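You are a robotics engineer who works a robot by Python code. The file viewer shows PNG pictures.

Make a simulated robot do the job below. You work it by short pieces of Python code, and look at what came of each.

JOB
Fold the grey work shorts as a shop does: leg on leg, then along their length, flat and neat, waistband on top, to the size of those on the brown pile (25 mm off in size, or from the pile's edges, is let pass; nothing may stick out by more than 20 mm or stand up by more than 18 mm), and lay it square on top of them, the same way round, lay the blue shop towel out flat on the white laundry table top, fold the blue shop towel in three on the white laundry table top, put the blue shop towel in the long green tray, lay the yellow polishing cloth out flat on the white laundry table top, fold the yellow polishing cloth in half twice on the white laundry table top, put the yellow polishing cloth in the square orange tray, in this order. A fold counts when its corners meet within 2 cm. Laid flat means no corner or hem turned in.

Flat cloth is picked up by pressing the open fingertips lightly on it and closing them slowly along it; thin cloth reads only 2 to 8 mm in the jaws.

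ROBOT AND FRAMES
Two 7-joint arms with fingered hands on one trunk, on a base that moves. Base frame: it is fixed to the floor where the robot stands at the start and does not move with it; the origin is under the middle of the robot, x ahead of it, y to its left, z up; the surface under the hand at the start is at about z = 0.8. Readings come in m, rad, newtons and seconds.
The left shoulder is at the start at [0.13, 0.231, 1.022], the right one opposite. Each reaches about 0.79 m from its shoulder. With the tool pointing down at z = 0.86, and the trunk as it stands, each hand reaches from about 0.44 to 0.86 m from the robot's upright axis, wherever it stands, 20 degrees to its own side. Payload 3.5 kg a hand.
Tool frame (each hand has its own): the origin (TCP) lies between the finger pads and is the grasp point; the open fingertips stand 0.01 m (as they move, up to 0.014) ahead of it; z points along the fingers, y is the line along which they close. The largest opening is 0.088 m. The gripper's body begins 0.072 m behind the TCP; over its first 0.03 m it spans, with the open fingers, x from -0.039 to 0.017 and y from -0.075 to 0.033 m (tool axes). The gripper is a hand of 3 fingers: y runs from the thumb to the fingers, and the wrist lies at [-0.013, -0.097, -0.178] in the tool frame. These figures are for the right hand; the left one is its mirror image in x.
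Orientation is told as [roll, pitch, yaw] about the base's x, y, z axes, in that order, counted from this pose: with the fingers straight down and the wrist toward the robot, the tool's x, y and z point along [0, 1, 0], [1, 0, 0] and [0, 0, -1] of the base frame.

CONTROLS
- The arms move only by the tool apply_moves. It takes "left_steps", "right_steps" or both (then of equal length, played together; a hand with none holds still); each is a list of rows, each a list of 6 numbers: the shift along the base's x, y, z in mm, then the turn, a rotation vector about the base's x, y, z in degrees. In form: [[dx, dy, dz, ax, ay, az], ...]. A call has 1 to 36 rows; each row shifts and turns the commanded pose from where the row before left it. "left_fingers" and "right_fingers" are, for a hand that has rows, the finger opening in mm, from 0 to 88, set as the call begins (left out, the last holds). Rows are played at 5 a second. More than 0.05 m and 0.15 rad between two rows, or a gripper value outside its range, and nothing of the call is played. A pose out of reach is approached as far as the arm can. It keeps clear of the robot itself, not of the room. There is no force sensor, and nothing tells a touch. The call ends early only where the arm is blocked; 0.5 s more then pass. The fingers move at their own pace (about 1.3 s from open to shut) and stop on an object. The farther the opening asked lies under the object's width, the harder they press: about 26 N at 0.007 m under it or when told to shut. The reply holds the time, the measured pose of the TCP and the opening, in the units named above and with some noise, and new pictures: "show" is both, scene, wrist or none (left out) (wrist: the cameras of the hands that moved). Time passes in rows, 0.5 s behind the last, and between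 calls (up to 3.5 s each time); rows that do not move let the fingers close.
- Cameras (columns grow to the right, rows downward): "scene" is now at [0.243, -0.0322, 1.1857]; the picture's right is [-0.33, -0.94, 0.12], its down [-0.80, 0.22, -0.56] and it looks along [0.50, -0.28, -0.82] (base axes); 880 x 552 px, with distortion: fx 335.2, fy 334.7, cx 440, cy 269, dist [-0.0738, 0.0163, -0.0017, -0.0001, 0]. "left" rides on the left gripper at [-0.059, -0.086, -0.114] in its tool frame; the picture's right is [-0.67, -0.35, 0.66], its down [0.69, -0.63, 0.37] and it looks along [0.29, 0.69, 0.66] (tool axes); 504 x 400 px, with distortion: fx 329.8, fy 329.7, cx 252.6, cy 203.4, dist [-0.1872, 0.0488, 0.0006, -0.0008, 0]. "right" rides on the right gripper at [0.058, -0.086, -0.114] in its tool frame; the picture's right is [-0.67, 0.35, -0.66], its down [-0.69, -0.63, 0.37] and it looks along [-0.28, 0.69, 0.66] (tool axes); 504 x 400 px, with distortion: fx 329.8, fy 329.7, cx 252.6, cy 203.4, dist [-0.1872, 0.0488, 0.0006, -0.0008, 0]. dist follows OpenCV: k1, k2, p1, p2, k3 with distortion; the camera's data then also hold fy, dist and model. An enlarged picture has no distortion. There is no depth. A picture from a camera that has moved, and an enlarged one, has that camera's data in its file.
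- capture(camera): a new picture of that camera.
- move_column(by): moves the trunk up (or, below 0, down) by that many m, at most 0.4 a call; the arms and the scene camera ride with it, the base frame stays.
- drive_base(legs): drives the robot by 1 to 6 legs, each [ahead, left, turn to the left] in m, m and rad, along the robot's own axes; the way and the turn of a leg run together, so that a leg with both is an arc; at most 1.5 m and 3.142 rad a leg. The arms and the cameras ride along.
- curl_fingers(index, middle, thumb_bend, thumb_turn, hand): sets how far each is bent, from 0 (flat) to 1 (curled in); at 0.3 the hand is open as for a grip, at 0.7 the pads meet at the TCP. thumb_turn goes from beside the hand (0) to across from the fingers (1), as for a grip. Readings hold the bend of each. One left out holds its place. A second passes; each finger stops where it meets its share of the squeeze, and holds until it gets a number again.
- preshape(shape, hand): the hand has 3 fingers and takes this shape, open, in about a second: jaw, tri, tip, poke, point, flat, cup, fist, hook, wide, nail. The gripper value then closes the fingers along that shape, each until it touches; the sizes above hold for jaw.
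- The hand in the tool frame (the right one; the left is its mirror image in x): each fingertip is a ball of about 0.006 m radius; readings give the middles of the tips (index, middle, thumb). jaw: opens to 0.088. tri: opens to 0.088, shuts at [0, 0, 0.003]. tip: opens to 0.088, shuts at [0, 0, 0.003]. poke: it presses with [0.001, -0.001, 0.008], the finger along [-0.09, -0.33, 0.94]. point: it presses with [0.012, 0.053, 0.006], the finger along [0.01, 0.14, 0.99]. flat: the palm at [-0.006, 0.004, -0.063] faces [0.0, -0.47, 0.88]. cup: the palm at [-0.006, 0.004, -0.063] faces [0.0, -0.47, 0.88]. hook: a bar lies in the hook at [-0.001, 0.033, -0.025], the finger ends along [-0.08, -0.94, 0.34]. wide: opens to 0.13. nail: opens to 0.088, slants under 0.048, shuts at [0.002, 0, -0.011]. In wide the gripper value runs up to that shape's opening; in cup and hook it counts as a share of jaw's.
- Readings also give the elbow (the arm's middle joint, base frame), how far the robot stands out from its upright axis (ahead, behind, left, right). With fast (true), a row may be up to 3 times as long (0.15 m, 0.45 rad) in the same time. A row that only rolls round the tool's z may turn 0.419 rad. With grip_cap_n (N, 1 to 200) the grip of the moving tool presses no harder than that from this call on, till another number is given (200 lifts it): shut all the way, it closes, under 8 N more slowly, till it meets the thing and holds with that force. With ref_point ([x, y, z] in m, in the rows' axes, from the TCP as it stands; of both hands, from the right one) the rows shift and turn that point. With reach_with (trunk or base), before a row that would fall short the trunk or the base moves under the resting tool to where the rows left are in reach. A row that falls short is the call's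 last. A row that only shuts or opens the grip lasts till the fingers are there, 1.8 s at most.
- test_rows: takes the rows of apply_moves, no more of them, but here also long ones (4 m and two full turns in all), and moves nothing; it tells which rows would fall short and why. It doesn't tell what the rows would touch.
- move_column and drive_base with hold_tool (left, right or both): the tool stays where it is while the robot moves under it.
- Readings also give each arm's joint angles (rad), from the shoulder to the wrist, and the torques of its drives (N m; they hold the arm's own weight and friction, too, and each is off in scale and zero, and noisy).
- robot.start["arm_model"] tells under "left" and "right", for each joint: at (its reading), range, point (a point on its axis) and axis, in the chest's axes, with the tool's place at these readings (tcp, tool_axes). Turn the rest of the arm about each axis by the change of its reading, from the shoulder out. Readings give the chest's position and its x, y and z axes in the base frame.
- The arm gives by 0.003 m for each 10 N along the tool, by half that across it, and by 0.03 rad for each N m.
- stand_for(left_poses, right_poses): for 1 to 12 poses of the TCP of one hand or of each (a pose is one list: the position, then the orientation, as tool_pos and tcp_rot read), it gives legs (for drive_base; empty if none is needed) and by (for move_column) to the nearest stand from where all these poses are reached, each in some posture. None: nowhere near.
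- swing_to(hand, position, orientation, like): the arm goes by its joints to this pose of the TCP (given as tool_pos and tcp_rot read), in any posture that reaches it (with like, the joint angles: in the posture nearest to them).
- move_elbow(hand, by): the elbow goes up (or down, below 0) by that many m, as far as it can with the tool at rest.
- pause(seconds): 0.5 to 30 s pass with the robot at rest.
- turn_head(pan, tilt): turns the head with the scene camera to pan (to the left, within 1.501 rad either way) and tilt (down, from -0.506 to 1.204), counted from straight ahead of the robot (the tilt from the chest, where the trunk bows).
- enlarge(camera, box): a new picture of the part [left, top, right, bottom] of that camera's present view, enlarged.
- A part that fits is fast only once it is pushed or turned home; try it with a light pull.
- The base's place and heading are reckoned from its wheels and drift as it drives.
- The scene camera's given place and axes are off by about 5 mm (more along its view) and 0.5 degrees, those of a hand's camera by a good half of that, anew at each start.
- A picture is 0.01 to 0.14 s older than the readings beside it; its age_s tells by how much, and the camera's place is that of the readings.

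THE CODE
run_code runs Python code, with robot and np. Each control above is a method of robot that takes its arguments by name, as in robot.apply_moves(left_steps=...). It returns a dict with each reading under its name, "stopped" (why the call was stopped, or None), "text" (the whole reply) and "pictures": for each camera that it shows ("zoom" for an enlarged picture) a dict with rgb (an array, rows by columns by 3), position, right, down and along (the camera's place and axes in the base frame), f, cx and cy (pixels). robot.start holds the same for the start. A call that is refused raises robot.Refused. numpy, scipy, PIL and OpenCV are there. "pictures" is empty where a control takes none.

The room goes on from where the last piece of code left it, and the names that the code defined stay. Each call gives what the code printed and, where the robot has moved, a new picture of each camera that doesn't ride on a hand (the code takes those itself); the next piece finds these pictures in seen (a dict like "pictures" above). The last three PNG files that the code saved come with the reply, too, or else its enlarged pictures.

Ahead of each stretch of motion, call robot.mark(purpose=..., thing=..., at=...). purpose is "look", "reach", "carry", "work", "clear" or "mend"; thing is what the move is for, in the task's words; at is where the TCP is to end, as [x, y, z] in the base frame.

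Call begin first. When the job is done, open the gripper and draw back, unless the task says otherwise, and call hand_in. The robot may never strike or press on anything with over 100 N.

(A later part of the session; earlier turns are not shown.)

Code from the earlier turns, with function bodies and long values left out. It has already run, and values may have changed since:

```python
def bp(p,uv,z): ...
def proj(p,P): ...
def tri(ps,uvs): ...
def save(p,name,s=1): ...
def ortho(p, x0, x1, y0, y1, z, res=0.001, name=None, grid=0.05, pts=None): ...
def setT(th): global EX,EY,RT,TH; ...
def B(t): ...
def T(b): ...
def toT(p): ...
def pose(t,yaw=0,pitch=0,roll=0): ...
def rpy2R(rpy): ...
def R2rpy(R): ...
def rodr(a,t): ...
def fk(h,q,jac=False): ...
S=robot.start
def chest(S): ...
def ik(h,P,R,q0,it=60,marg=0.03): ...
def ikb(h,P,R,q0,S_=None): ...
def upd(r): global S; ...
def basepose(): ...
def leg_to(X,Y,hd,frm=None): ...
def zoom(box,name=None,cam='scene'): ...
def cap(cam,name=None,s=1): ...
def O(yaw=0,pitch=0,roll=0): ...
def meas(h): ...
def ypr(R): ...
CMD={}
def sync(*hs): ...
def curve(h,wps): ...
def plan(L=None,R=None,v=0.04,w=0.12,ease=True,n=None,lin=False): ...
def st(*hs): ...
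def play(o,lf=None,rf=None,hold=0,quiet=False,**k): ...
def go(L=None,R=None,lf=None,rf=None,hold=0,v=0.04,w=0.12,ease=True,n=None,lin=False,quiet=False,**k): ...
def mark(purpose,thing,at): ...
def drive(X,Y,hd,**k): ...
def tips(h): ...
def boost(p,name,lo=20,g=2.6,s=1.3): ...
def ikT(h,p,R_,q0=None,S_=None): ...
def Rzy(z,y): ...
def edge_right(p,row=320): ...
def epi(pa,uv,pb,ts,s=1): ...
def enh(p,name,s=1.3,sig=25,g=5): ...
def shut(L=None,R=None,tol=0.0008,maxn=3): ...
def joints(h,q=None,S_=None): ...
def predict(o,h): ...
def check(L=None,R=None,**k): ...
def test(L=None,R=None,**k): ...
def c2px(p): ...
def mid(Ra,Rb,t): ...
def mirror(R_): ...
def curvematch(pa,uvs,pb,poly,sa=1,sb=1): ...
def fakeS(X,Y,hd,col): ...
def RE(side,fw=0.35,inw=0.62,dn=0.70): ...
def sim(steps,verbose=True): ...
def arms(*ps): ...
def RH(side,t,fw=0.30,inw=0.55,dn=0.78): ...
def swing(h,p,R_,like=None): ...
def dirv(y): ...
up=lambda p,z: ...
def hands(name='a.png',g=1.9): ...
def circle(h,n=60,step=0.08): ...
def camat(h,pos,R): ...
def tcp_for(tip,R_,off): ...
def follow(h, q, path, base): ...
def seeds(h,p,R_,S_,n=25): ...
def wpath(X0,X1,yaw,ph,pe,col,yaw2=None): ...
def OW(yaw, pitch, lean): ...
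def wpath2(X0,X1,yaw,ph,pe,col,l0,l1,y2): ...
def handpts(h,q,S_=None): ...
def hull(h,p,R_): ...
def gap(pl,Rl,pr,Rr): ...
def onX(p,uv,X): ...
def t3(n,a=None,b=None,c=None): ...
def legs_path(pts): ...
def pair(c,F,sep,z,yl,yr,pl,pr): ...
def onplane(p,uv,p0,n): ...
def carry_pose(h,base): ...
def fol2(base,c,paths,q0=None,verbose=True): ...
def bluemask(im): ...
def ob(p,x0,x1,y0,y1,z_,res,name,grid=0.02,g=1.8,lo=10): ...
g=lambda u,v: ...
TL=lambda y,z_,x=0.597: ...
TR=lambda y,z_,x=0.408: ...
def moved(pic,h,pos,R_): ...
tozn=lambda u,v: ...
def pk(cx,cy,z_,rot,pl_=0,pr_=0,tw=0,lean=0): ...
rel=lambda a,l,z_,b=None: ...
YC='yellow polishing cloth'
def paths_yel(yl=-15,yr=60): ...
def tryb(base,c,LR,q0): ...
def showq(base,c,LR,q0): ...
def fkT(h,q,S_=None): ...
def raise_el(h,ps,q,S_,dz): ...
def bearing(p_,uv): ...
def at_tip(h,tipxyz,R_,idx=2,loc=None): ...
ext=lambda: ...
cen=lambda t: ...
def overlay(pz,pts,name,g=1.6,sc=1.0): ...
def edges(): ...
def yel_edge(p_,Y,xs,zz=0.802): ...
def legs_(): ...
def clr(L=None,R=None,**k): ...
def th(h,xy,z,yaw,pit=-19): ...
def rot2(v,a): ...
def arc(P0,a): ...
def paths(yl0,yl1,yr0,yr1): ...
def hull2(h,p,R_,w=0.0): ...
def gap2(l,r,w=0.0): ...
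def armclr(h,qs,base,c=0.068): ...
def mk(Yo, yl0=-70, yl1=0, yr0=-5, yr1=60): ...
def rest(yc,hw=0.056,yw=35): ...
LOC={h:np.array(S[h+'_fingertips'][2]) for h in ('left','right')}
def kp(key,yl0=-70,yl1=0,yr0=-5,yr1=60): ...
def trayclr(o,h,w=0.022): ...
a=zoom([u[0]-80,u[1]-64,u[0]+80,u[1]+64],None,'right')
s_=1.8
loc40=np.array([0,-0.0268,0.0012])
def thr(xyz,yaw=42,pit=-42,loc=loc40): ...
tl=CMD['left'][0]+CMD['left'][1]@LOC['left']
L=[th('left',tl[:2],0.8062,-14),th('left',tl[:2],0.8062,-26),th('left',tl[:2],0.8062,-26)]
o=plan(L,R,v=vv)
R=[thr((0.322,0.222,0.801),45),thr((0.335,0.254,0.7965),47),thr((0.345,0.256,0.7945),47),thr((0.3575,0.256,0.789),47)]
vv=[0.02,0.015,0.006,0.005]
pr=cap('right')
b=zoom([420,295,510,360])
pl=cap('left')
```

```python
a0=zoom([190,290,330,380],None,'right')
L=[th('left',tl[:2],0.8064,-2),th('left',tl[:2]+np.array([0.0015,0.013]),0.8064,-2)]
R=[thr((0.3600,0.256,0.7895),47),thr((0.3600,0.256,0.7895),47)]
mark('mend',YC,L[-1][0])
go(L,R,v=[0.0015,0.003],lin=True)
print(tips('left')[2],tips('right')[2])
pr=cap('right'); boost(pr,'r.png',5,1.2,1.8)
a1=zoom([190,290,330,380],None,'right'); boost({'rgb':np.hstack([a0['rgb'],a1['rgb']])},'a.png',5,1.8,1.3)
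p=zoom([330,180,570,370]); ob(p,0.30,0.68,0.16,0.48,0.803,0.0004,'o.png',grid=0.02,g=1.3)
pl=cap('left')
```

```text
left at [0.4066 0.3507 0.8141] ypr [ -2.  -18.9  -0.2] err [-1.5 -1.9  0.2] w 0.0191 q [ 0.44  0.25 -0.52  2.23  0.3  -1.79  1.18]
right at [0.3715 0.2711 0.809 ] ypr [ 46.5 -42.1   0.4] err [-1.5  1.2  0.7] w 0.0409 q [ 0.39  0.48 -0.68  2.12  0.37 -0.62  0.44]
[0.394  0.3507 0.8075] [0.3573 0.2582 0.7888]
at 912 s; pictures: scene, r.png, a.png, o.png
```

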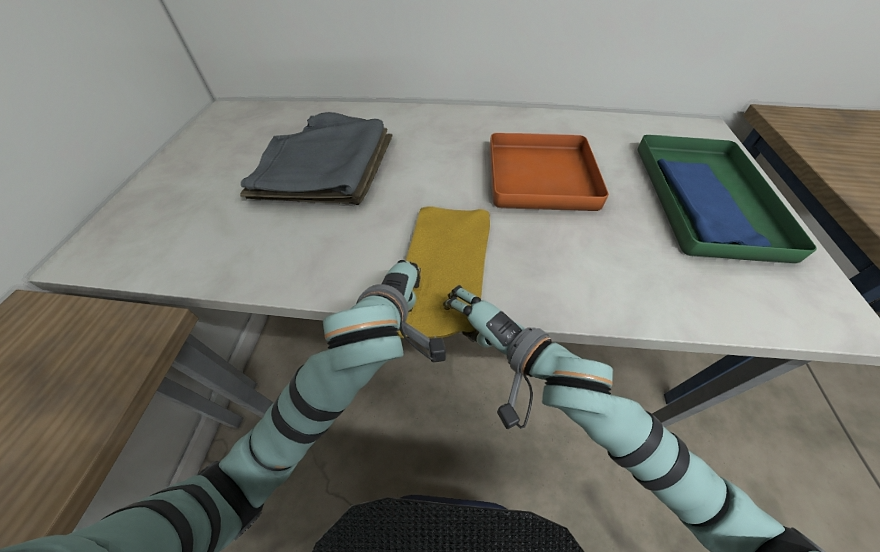

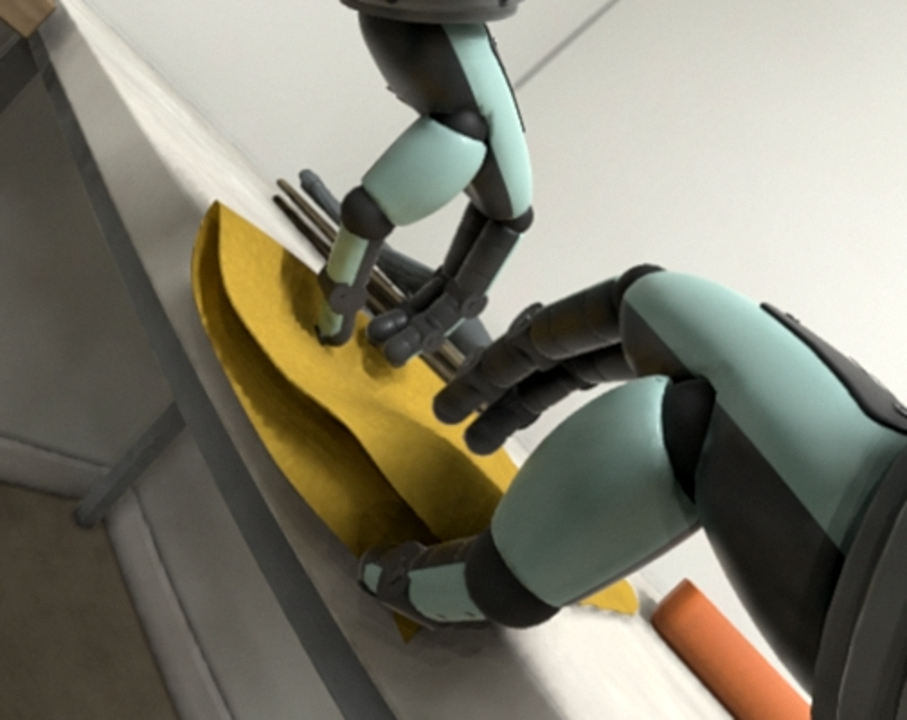

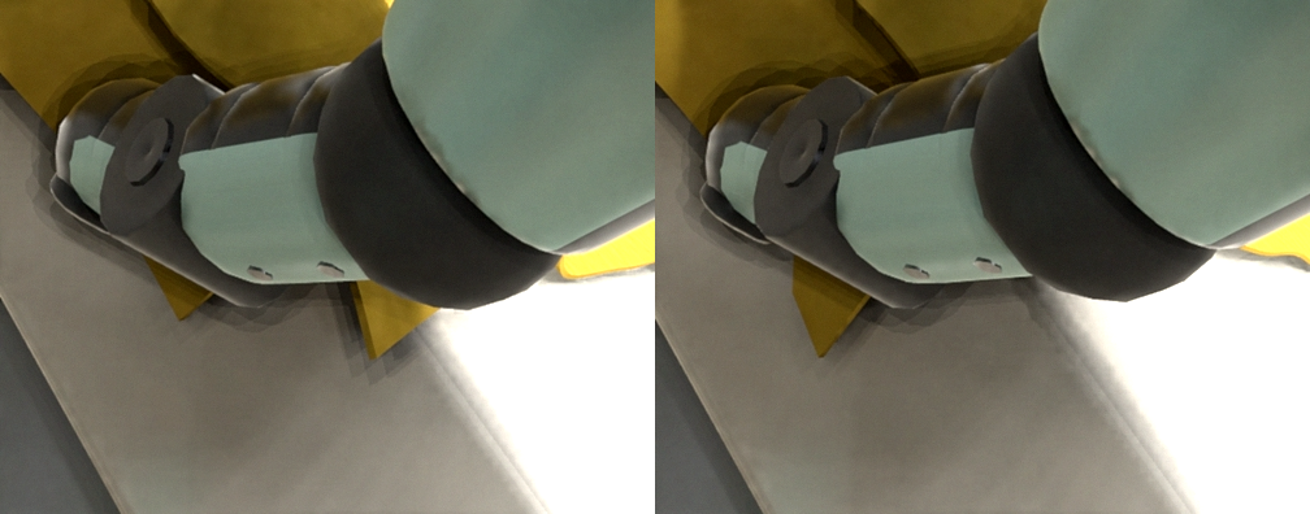

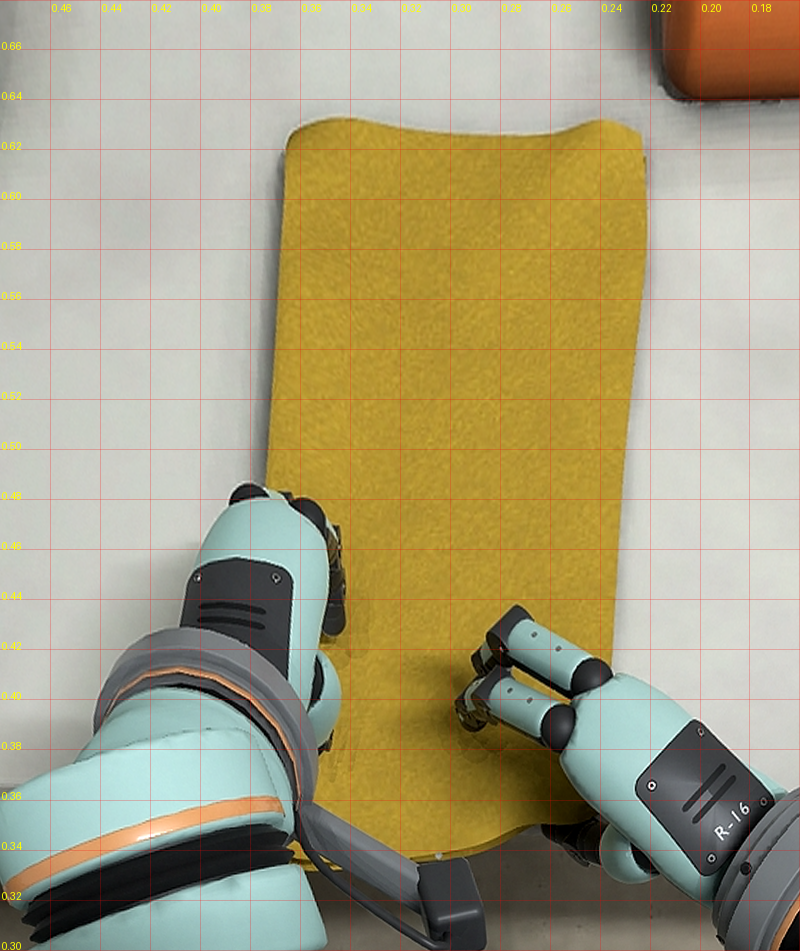

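```python
R=[thr((0.343,0.252,0.790),46),thr((0.322,0.228,0.784),40,-44)]
vv=[0.008,0.012]
test(None,R,v=vv)
mark('reach',YC,R[-1][0])
go(None,R,v=vv)
pr=cap('right'); boost(pr,'r.png',5,1.2,1.8)
u=proj(pr,np.array([0.35,0.25,0.797])); print(u)
a=zoom([u[0]-80,u[1]-64,u[0]+80,u[1]+64],None,'right'); boost(a,'a.png',20,1.6,1.8)
b=zoom([430,305,500,355]); boost(b,'b.png',10,1.5,1.0)
```

```text
6 rows: every row is in reach
right at [0.3373 0.2409 0.802 ] ypr [ 39.8 -43.9   0.2] err [ 1.2  1.1 -1.5] w 0.0399 q [ 0.14  0.44 -0.62  2.25  0.18 -0.59  0.42]
[229.8111 261.7715]
at 914 s; pictures: scene, r.png, a.png, b.png
```

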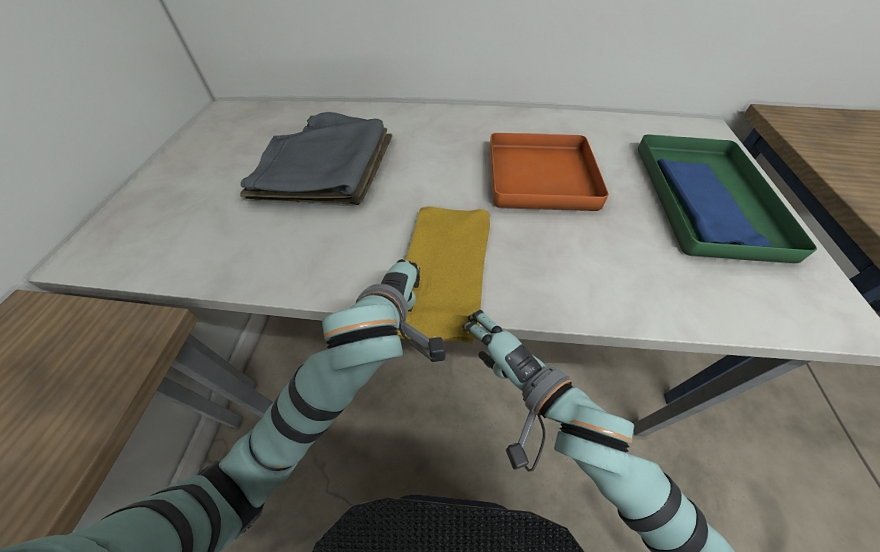

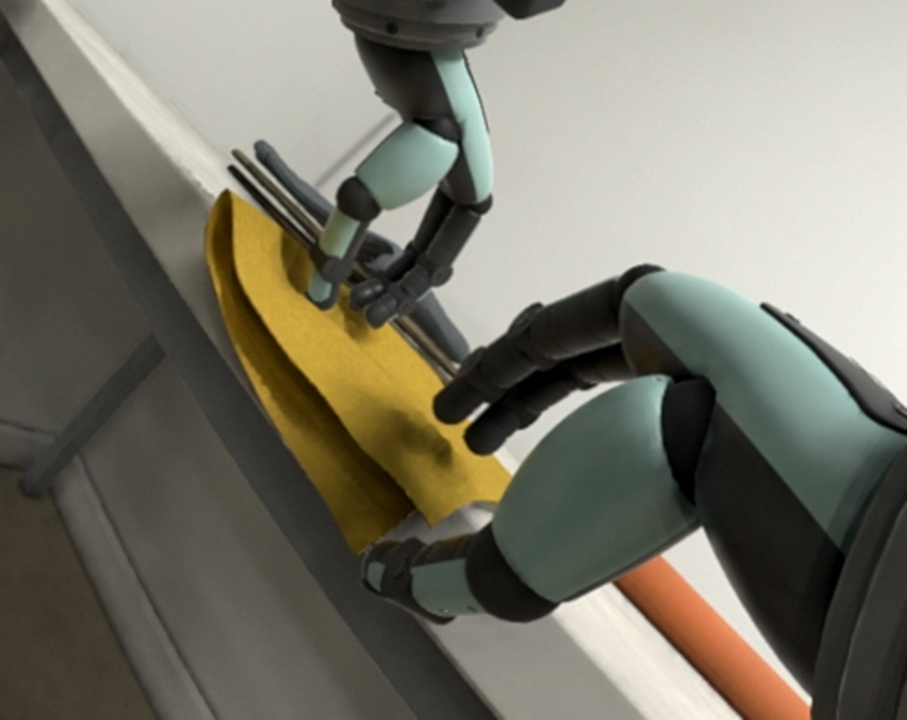

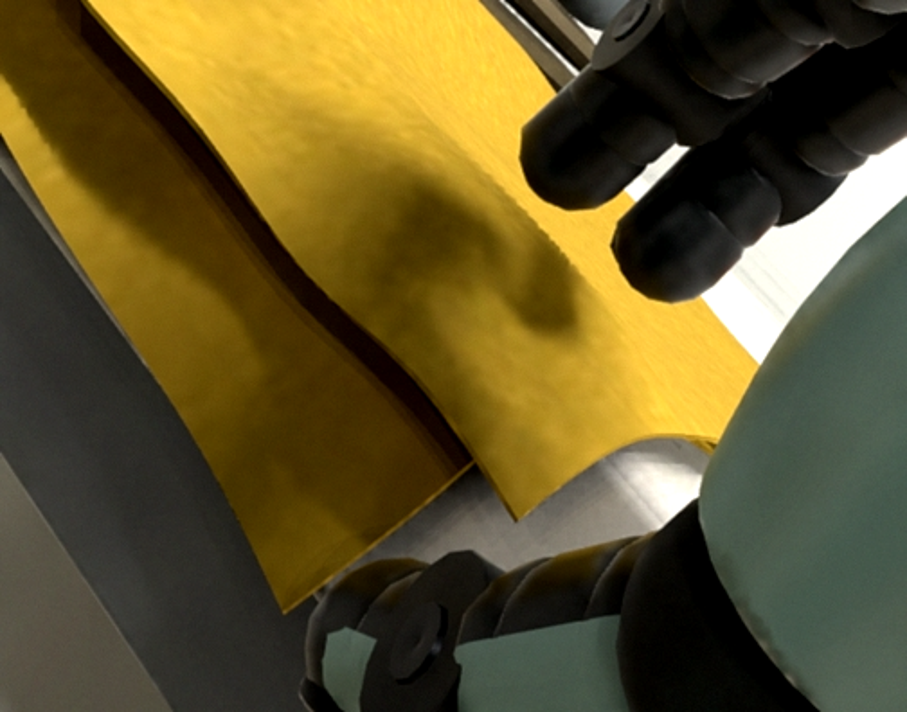

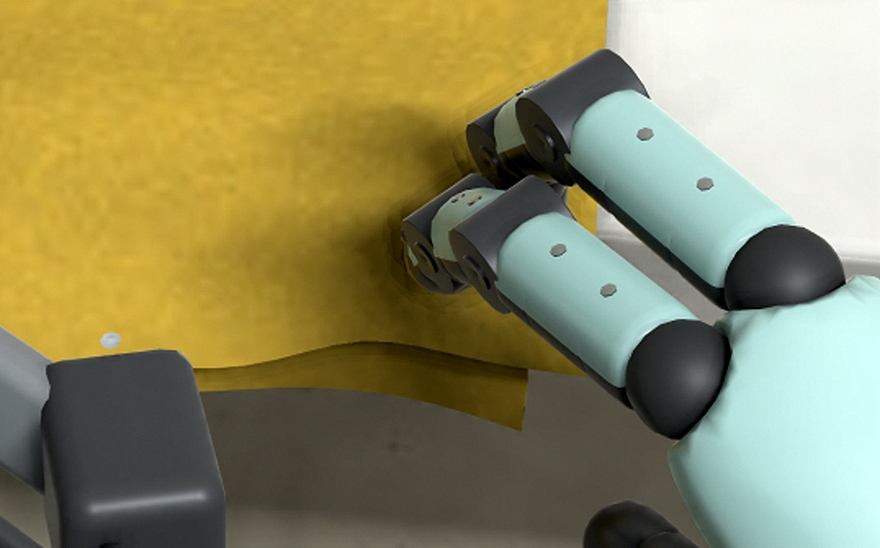

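```python
print('bottom corner',tri([a,b],[(283/s_,613/s_),(523,431)]))
for z in (0.790,0.793,0.796,0.799):
    X=bp(a,(516/s_,521/s_),z); print(z,X,proj(b,X))
curvematch(a,[(470,460),(400,362),(330,300),(250,200),(180,105)],b,[(585,375),(528,368),(440,352),(370,341),(300,352),(195,368),(100,368)],s_,1)
curvematch(a,[(220,485),(160,385),(90,280),(0,130)],b,[(523,431),(460,410),(400,395),(330,387),(260,388),(200,391),(100,393)],s_,1)
print(tips('right'))
```

```text
bottom corner (array([0.3459, 0.2436, 0.7687]), [6.059609365810889, 6.702055128743968])
0.79 [0.3509 0.2346 0.79  ] [600.2801 339.7532]
0.793 [0.3372 0.2313 0.793 ] [623.1329 419.0271]
0.796 [0.3236 0.2279 0.796 ] [646.9621 501.6879]
0.799 [0.3099 0.2246 0.799 ] [671.8316 587.9573]
(470, 460) [0.3445 0.2401 0.7917] err 0.9 [562. 372.]
(400, 362) [0.3451 0.2517 0.7924] err 0.8 [483. 360.]
(330, 300) [0.3471 0.2621 0.7906] err 0.4 [411. 347.]
(250, 200) [0.3456 0.2754 0.791 ] err 0.7 [320. 349.]
(180, 105) [0.342  0.2867 0.7925] err 0.5 [241. 361.]
(220, 485) [0.3475 0.2565 0.7709] err 0.5 [445. 406.]
(160, 385) [0.3487 0.2692 0.7716] err 0.5 [361. 390.]
(90, 280) [0.3474 0.2825 0.7728] err 0.5 [273. 388.]
(0, 130) [0.3438 0.3008 0.7759] err 0.3 [149. 392.]
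[[0.35   0.257  0.8182]
 [0.3596 0.2477 0.8175]
 [0.3244 0.2296 0.7812]]
at 914 s; pictures: none, as the robot has not moved
```

```python
def thl(xyz,yaw=-35,pit=-45,loc=loc40): return at_tip('left',xyz,O(yaw,pit,0),loc=loc)
tl=CMD['left'][0]+CMD['left'][1]@LOC['left']
L1=[th('left',tl[:2],0.825,-4,-21)]
L=[thl((0.345,0.385,0.828),-22,-36),thl((0.312,0.385,0.797),-35,-45)]
test(L1+L,None,v=0.02); clr(L1+L,[CMD['right']]*3,v=0.02)
mark('reach',YC,L[-1][0])
go(L1+L[:1],None,v=0.018,quiet=True)
go(L[1:],None,lf=40,v=0.015)
pl=cap('left'); pr=cap('right'); boost({'rgb':np.hstack([pl['rgb'],pr['rgb']])},'h.png',5,1.3,1.6)
b=zoom([385,300,495,365]); boost(b,'b.png',10,1.5,1.0)
p=zoom([330,180,570,370]); ob(p,0.30,0.68,0.16,0.48,0.803,0.0004,'o.png',grid=0.02,g=1.3)
```

```text
8 rows: every row is in reach
{'left': 0.06, 'right': 0.139, 'gap': 0.034}
left at [0.3252 0.3727 0.8173] ypr [-34.7 -44.6  -0.2] err [-1.6 -1.9  0.5] w 0.0386 q [ 0.02  0.82 -0.52  2.4  -0.12 -0.46  0.91]
at 918 s; pictures: scene, h.png, b.png, o.png
```

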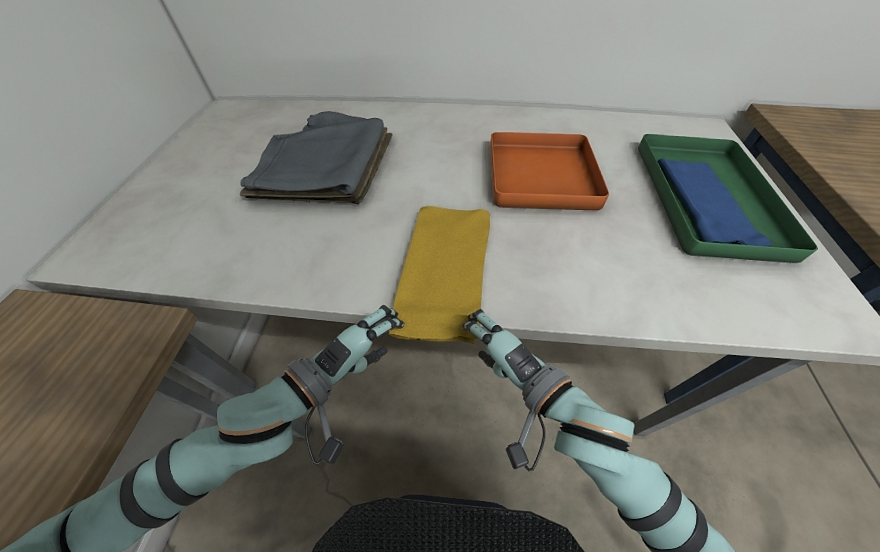

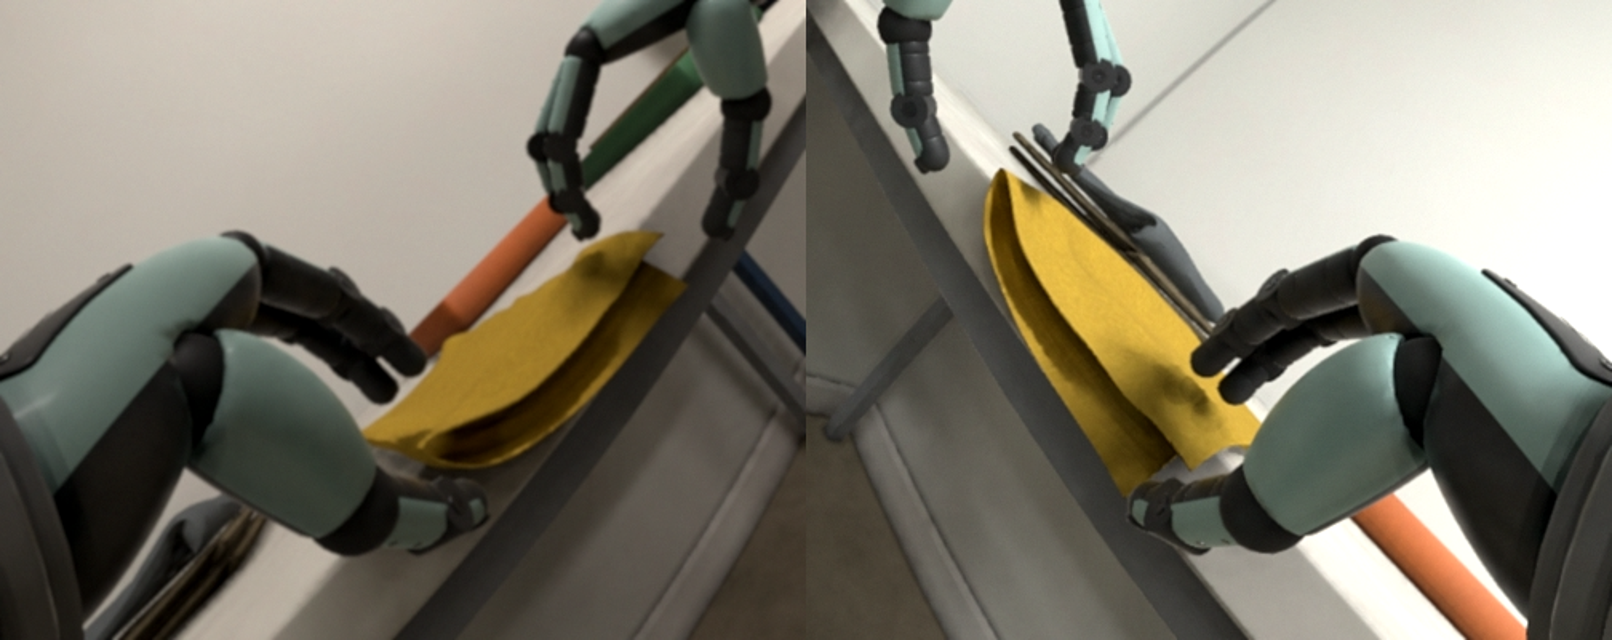

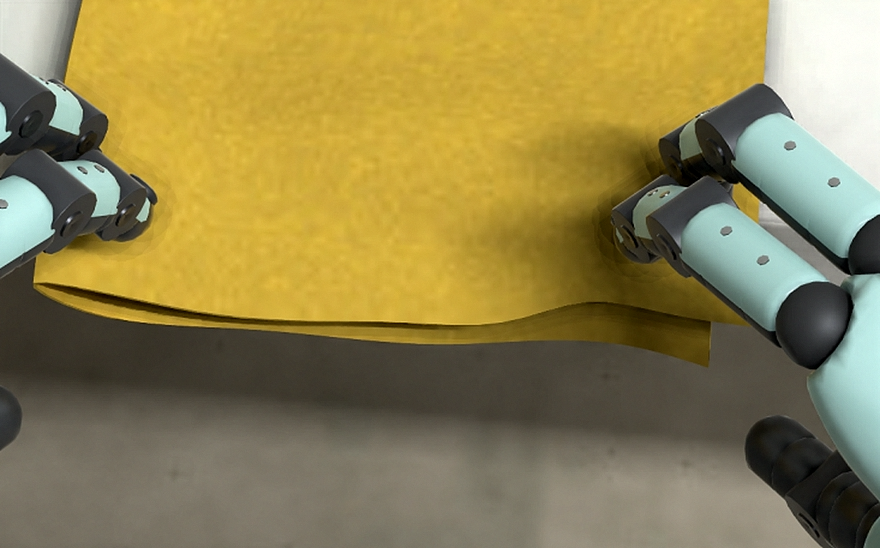

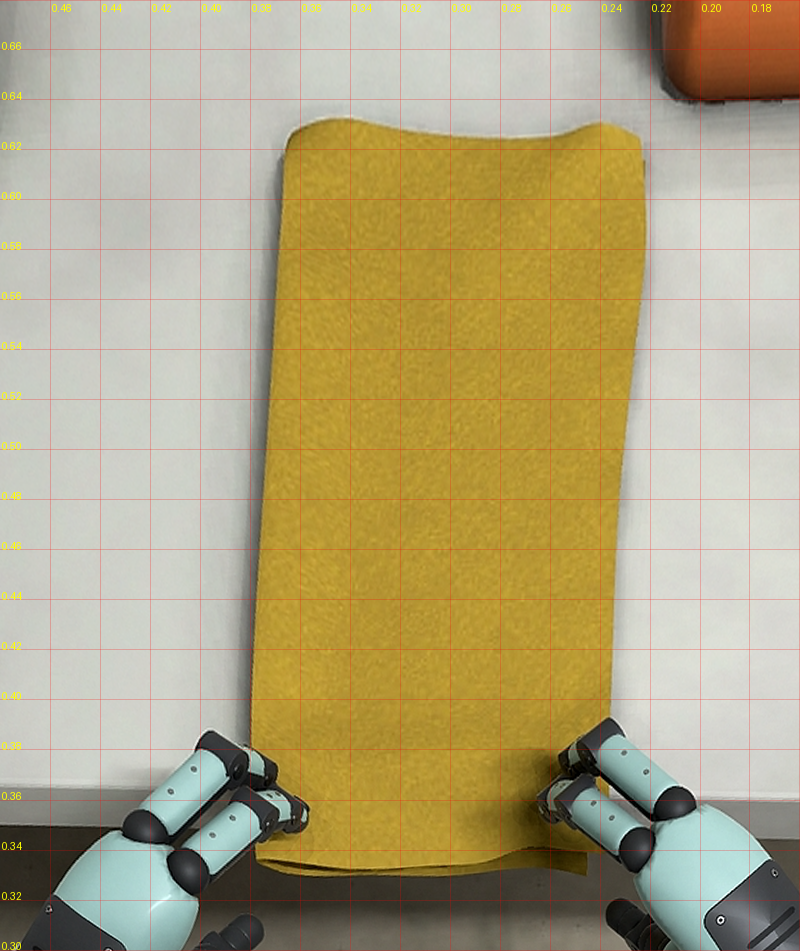

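```python
print(S['left_elbow'] if 'left_elbow' in S else [k for k in S if 'elbow' in k], joints('left')[3])
a=zoom([215,205,375,325],None,'left'); boost(a,'a.png',10,2.0,1.8)
c=zoom([85,90,205,230],None,'right'); boost(c,'c.png',10,1.5,1.8)
```

```text
[0.6133, 0.356, 0.8623] [-0.0225  0.7076  0.8597]
at 918 s; pictures: a.png, c.png
```

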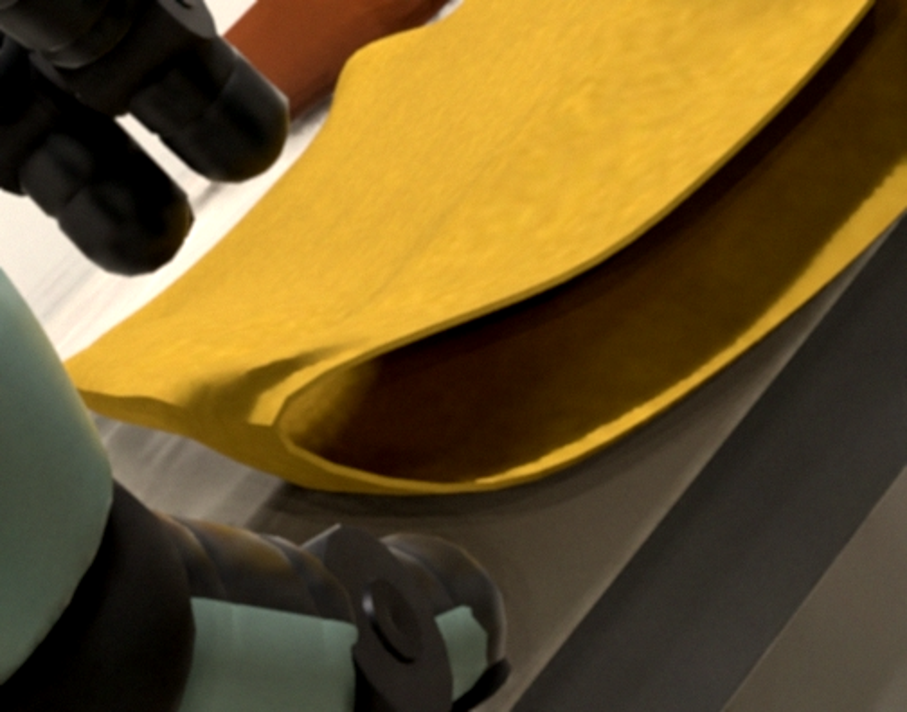

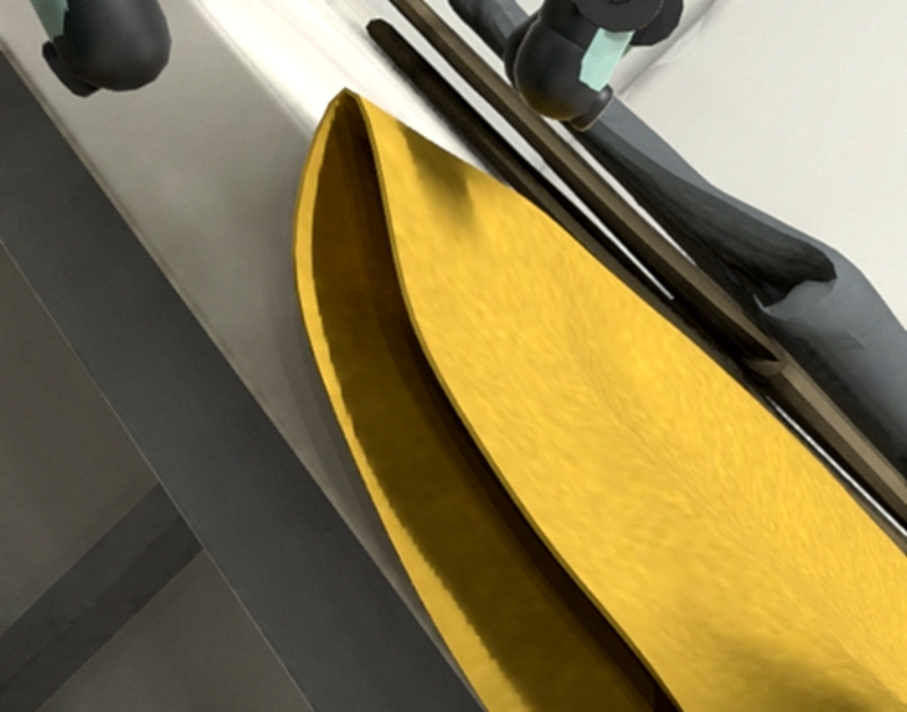

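```python
cl=zoom([215,130,445,312],None,'left'); boost(cl,'a.png',10,2.0,2.0)
cr=zoom([90,90,330,330],None,'right'); boost(cr,'c.png',10,1.5,2.0)
b=zoom([385,310,490,350]); boost(b,'b.png',10,1.6,1.5)
```

```text
at 918 s; pictures: a.png, c.png, b.png
```

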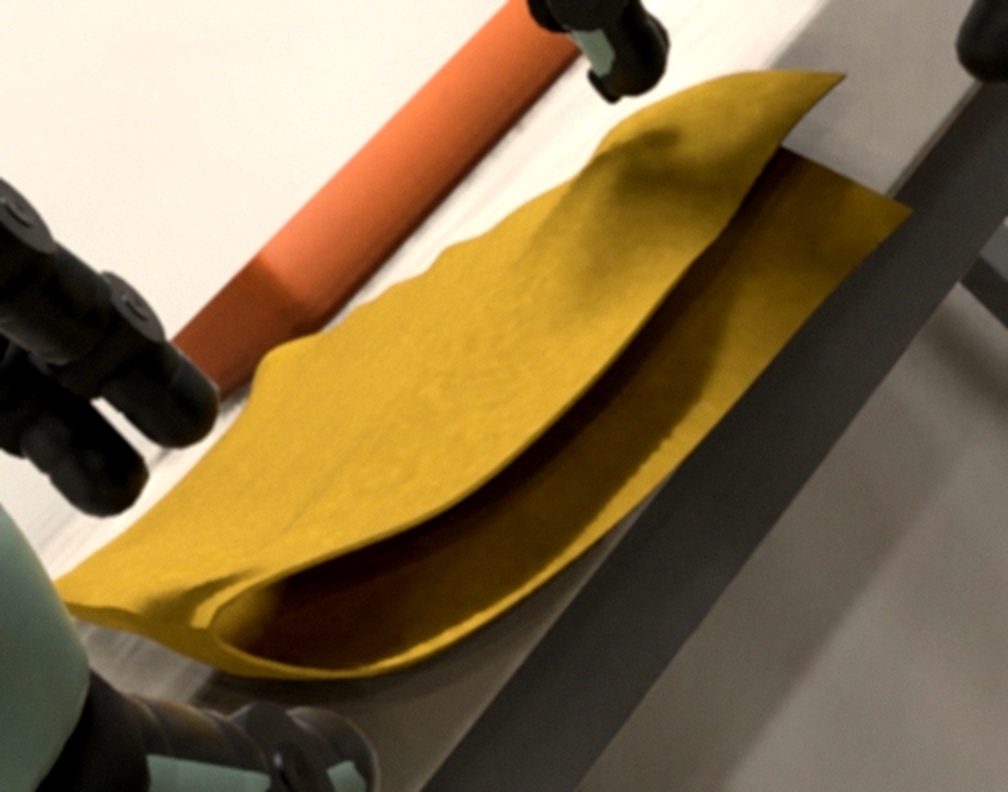

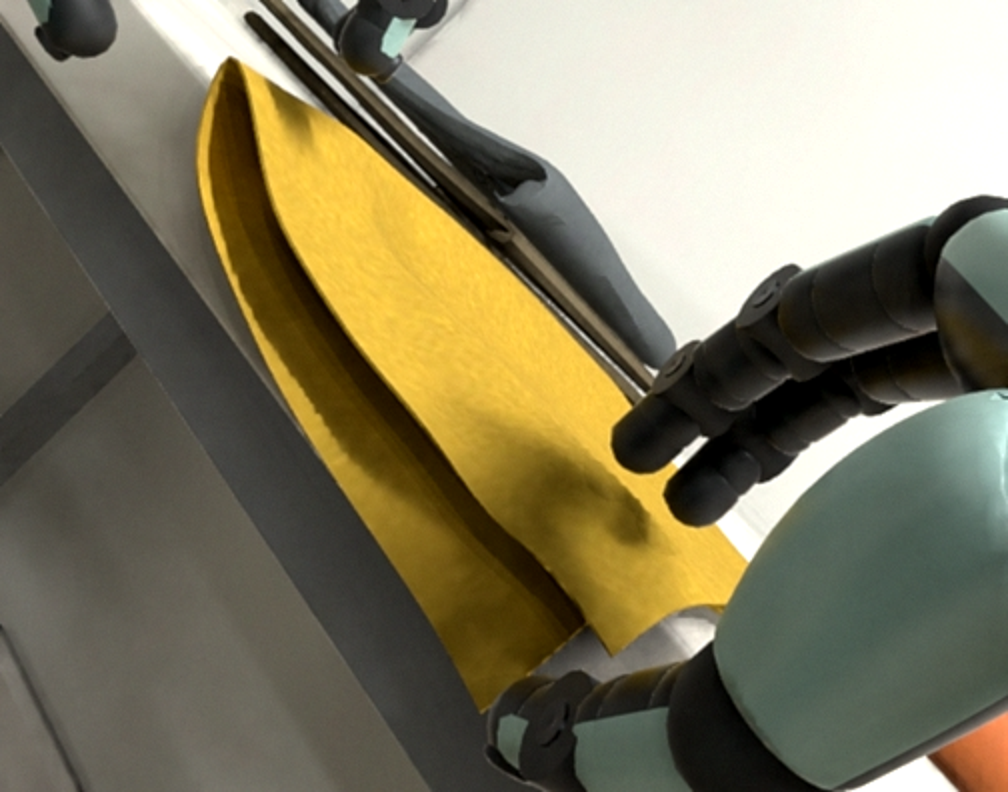

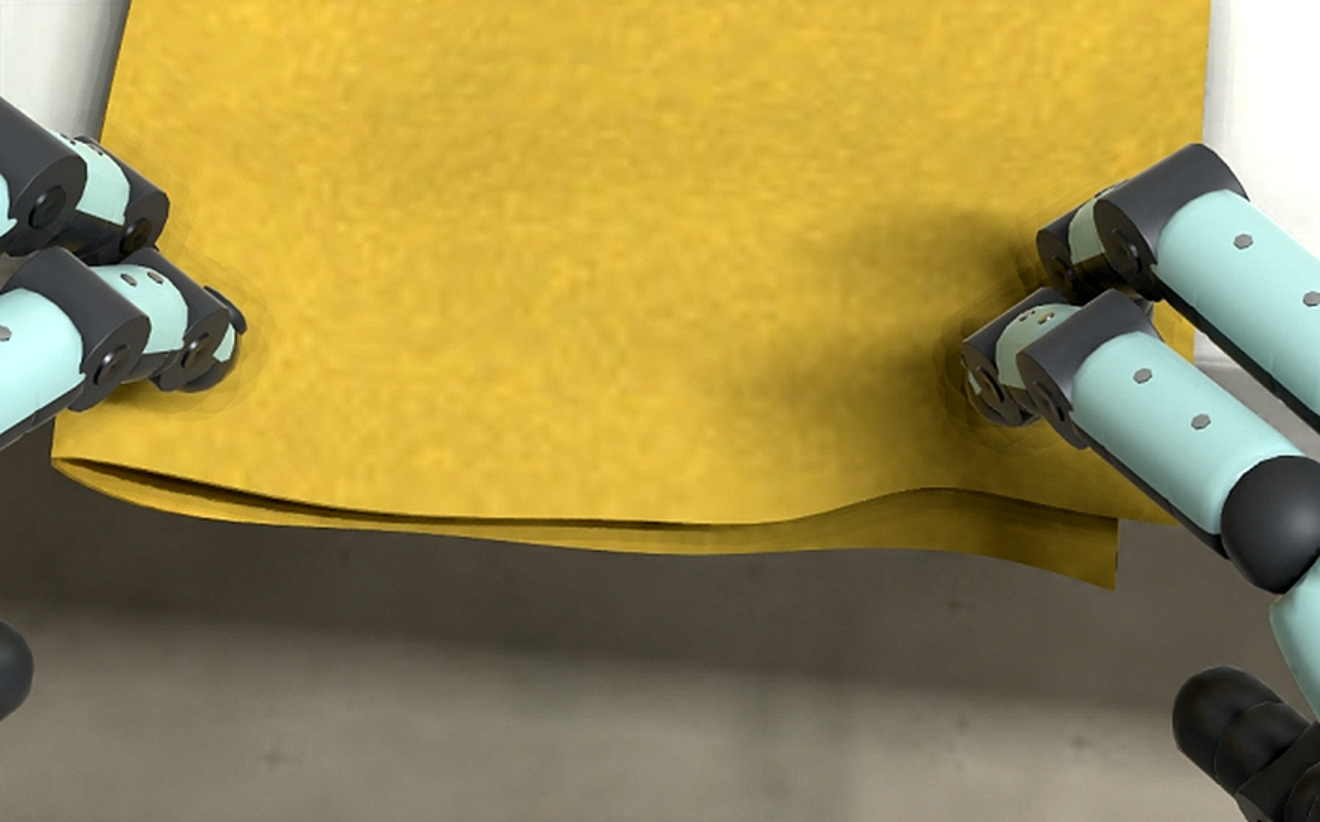

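```python
print('fold',tri([cl,cr,b],[(210/2,628/2),(232/2,59/2),(52/1.5,459/1.5)]))
tc=tri([cl,cr],[(846/2,74/2),(612/2,657/2)]); bc=tri([cl,cr,b],[(912/2,210/2),(484/2,713/2),(1114/1.5,589/1.5)]); print(tc,bc)
top_s=[(52,459),(100,459),(200,478),(300,502),(400,513),(550,518),(700,523),(790,519),(860,501),(940,488),(1020,500),(1116,518),(1200,526)]
bot_s=[(52,461),(90,487),(150,511),(250,524),(400,532),(550,545),(700,555),(850,549),(950,549),(1030,564),(1114,589)]
t=curvematch(cl,[(235,602),(300,567),(420,522),(500,468),(590,385),(650,312),(715,238),(778,150)],b,top_s,2,1.5)
u=curvematch(cl,[(240,660),(290,675),(360,675),(450,645),(560,572),(660,487),(750,385),(830,295)],b,bot_s,2,1.5)
f=tri([cl,b],[(210/2,628/2),(52/1.5,459/1.5)])[0]
for nm,c_,e in (('top',t,tc[0]),('bot',u,bc[0])):
    P=np.array([f]+c_+[e]); print(nm,np.linalg.norm(np.diff(P,axis=0),axis=1).sum())
```

```text
fold (array([0.3347, 0.3757, 0.8104]), [5.3418099664225185, 6.01537721205519, 11.651323129177825])
(array([0.3482, 0.2349, 0.791 ]), [0.052171633913159175, 0.053173902164099264]) (array([0.3475, 0.2439, 0.7685]), [5.501958401426756, 3.94105769321231, 9.39723524462147])
(235, 602) [0.3323 0.373  0.811 ] err 0.2 [ 72. 459.]
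(300, 567) [0.3334 0.3638 0.8077] err 0.9 [151. 469.]
(420, 522) [0.3345 0.3483 0.7999] err 1.0 [282. 498.]
(500, 468) [0.3356 0.3344 0.7961] err 0.9 [397. 513.]
(590, 385) [0.3375 0.3154 0.7936] err 0.9 [550. 518.]
(650, 312) [0.3382 0.2999 0.7935] err 1.1 [673. 522.]
(715, 238) [0.3429 0.2798 0.7918] err 0.3 [837. 507.]
(778, 150) [0.3456 0.2577 0.7922] err 0.2 [1014.  499.]
(240, 660) [0.3346 0.3769 0.8054] err 2.4 [ 52. 461.]
(290, 675) [0.3349 0.3741 0.7997] err 0.5 [ 79. 480.]
(360, 675) [0.3352 0.3678 0.793 ] err 0.1 [136. 505.]
(450, 645) [0.3373 0.3561 0.786 ] err 0.8 [237. 522.]
(560, 572) [0.3408 0.3366 0.7795] err 1.7 [396. 532.]
(660, 487) [0.3425 0.316  0.7752] err 1.2 [558. 546.]
(750, 385) [0.3442 0.2926 0.7734] err 1.2 [738. 553.]
(830, 295) [0.3481 0.2683 0.7707] err 0.7 [927. 549.]
top 0.14584964078299728
bot 0.1499295860483741
at 918 s; pictures: none, as the robot has not moved
```

```python
def locw(w): return np.array([0,-(w/2000+0.007),0.0015 if w>10 else 0.003])
def thr(xyz,w,yaw=40,pit=-44): return at_tip('right',xyz,O(yaw,pit,0),loc=locw(w))
def thl(xyz,w,yaw=-30,pit=-44): return at_tip('left',xyz,O(yaw,pit,0),loc=locw(w))
R=[thr((0.328,0.248,0.7795),48),thr((0.338,0.252,0.779),48),thr((0.3490,0.252,0.7805),48),thr((0.3490,0.252,0.797),48)]
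vv=[0.008,0.006,0.005,0.005]
test(None,R,v=vv); clr([CMD['left']]*4,R,v=vv)
mark('mend',YC,R[-1][0])
go(None,R,rf=48,v=vv,lin=True)
print(tips('right'))
pl=cap('left'); pr=cap('right'); 
cl=zoom([300,100,480,242],None,'left'); cr=zoom([130,200,330,358],None,'right'); boost({'rgb':np.hstack([cl['rgb'],cr['rgb']])},'h.png',5,1.7,1.5)
```

```text
12 rows: every row is in reach
{'left': 0.063, 'right': 0.112, 'gap': 0.043}
right at [0.3655 0.2675 0.8188] ypr [ 39.9 -43.8  -0.1] err [ 0.2  1.8 -0.8] w 0.0465 q [ 0.26  0.35 -0.62  2.19  0.22 -0.69  0.44]
[[0.3803 0.2866 0.8385]
 [0.3909 0.2761 0.8374]
 [0.3506 0.2551 0.7962]]
at 921 s; pictures: scene, h.png
```

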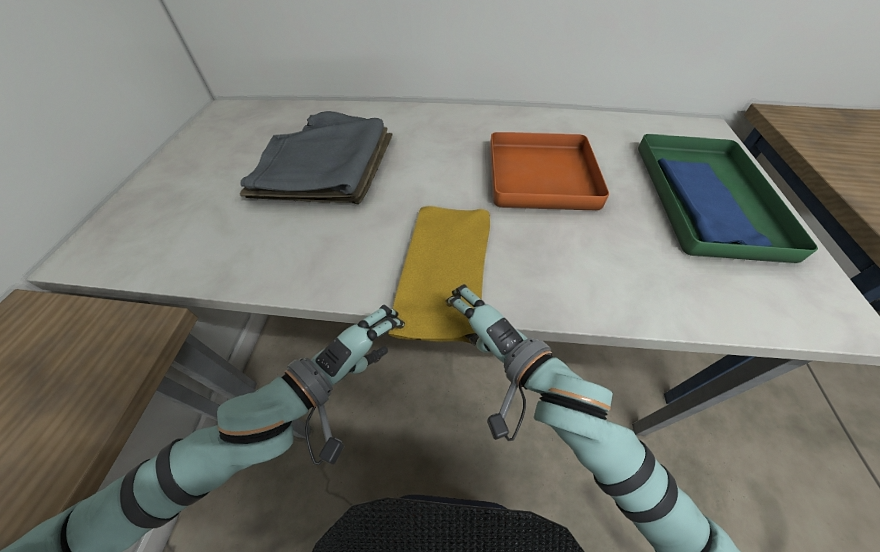

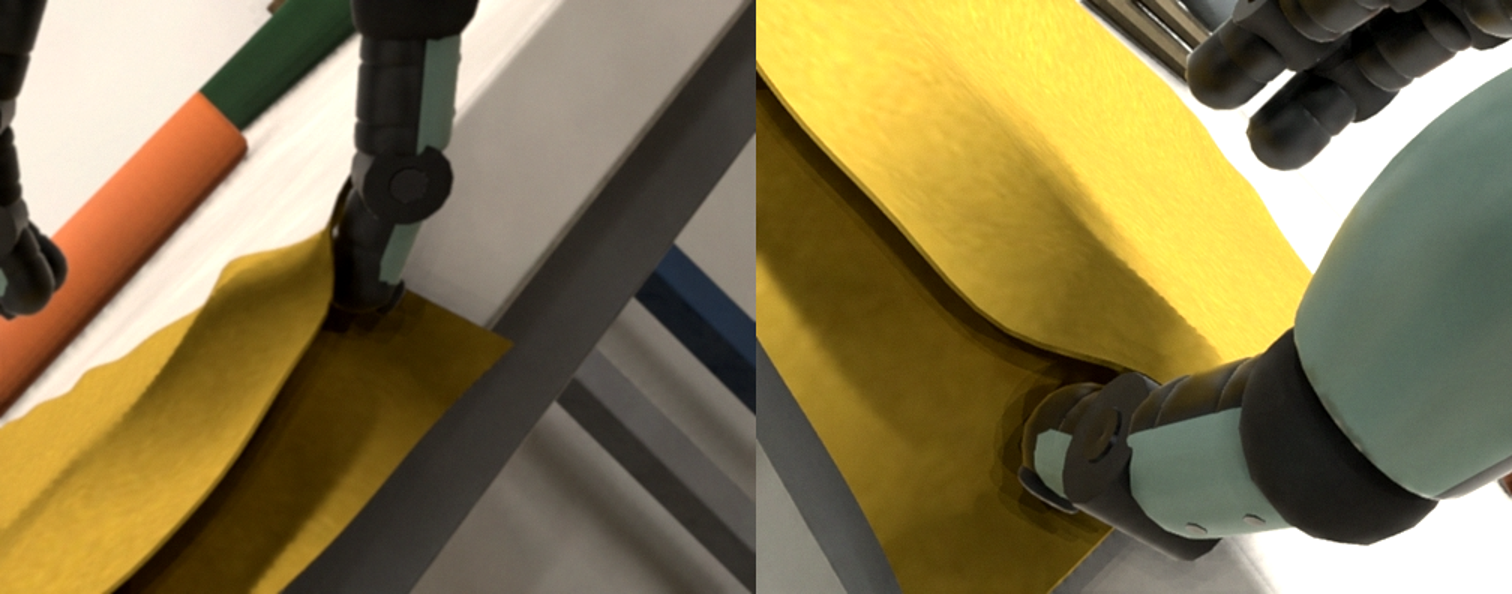

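```python
R=[thr((0.3535,0.252,0.8045),24)]
mark('mend',YC,thr((0.355,0.252,0.8075),0)[0])
go(None,R,rf=24,n=3,ease=False,grip_cap_n=12,quiet=True)
print(tips('right')[2],S['right_width'])
R=[thr((0.3555,0.252,0.808),0)]
go(None,R,rf=0,n=3,ease=False,hold=3)
print(tips('right'),S['right_width'])
cl=zoom([290,90,470,232],None,'left'); cr=zoom([130,200,330,358],None,'right'); boost({'rgb':np.hstack([cl['rgb'],cr['rgb']])},'h.png',5,1.7,1.5)
```

```text
[0.3566 0.2541 0.8068] 0.0272
right at [0.36   0.2546 0.8158] ypr [ 39.9 -43.9   0. ] err [2.3 0.7 0.8] w 0.0001 q [ 0.23  0.39 -0.61  2.21  0.23 -0.66  0.44]
[[0.3583 0.2614 0.8145]
 [0.3685 0.2504 0.8128]
 [0.3578 0.2526 0.8072]] 0.0001
at 924 s; pictures: scene, h.png
```

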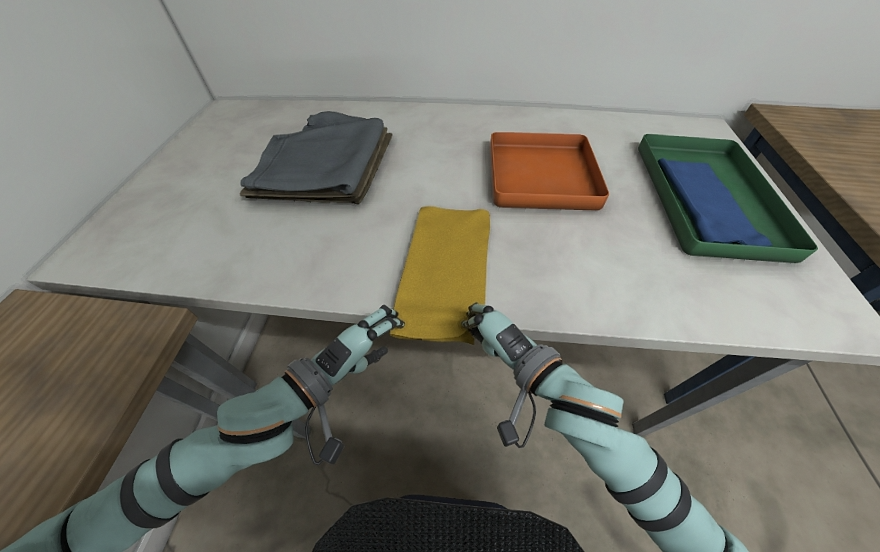

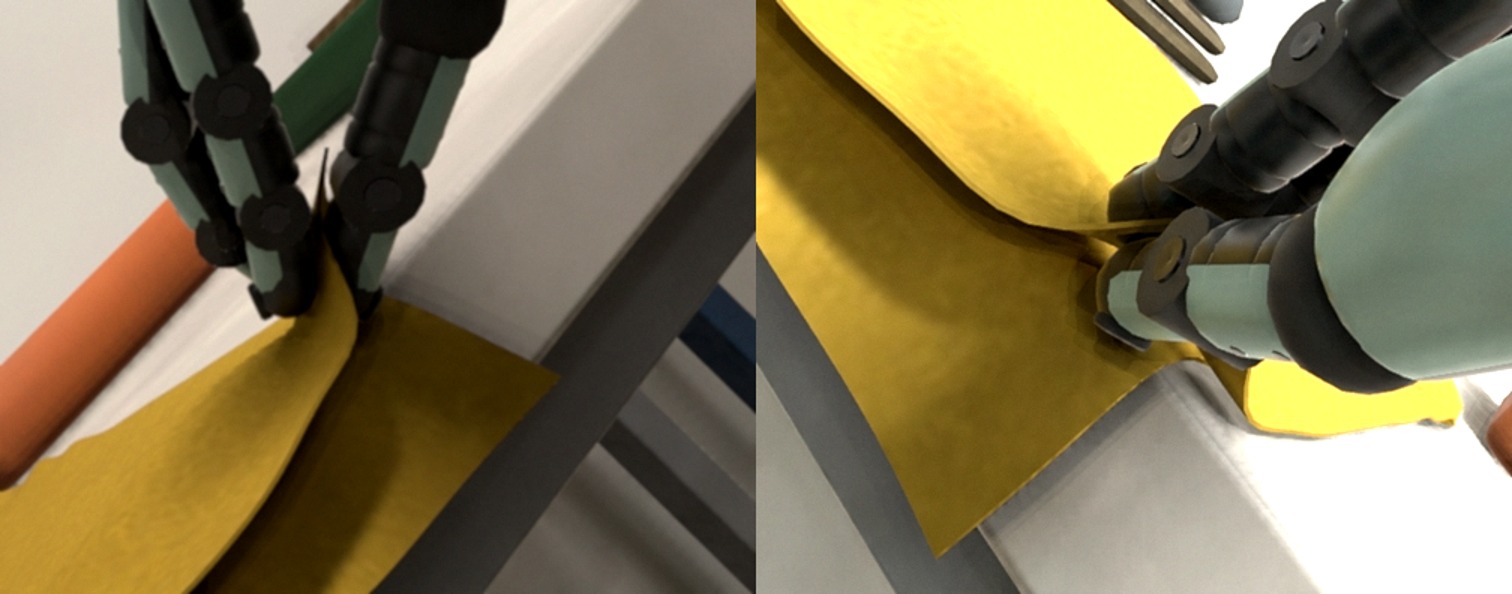

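```python
f0=zoom([465,195,505,225])
p0,R_=CMD['right']
mark('mend',YC,p0+np.array([-0.013,0.002,-0.002]))
go(None,[(p0+np.array([-0.013,0.002,-0.002]),R_)],n=4)
f1=zoom([465,195,505,225]); boost({'rgb':np.hstack([f0['rgb'],f1['rgb']])},'f.png',10,1.4,0.8)
cl=zoom([290,90,470,232],None,'left'); cr=zoom([150,220,350,378],None,'right'); boost({'rgb':np.hstack([cl['rgb'],cr['rgb']])},'h.png',5,1.6,1.5)
p=zoom([330,180,570,370]); ob(p,0.30,0.68,0.16,0.48,0.803,0.0004,'o.png',grid=0.02,g=1.3)
```

```text
right at [0.3435 0.2567 0.8113] ypr [ 39.9 -43.9   0. ] err [-1.3  0.8 -1.7] w 0.0001 q [ 0.18  0.39 -0.63  2.24  0.19 -0.66  0.42]
at 925 s; pictures: scene, f.png, h.png, o.png
```

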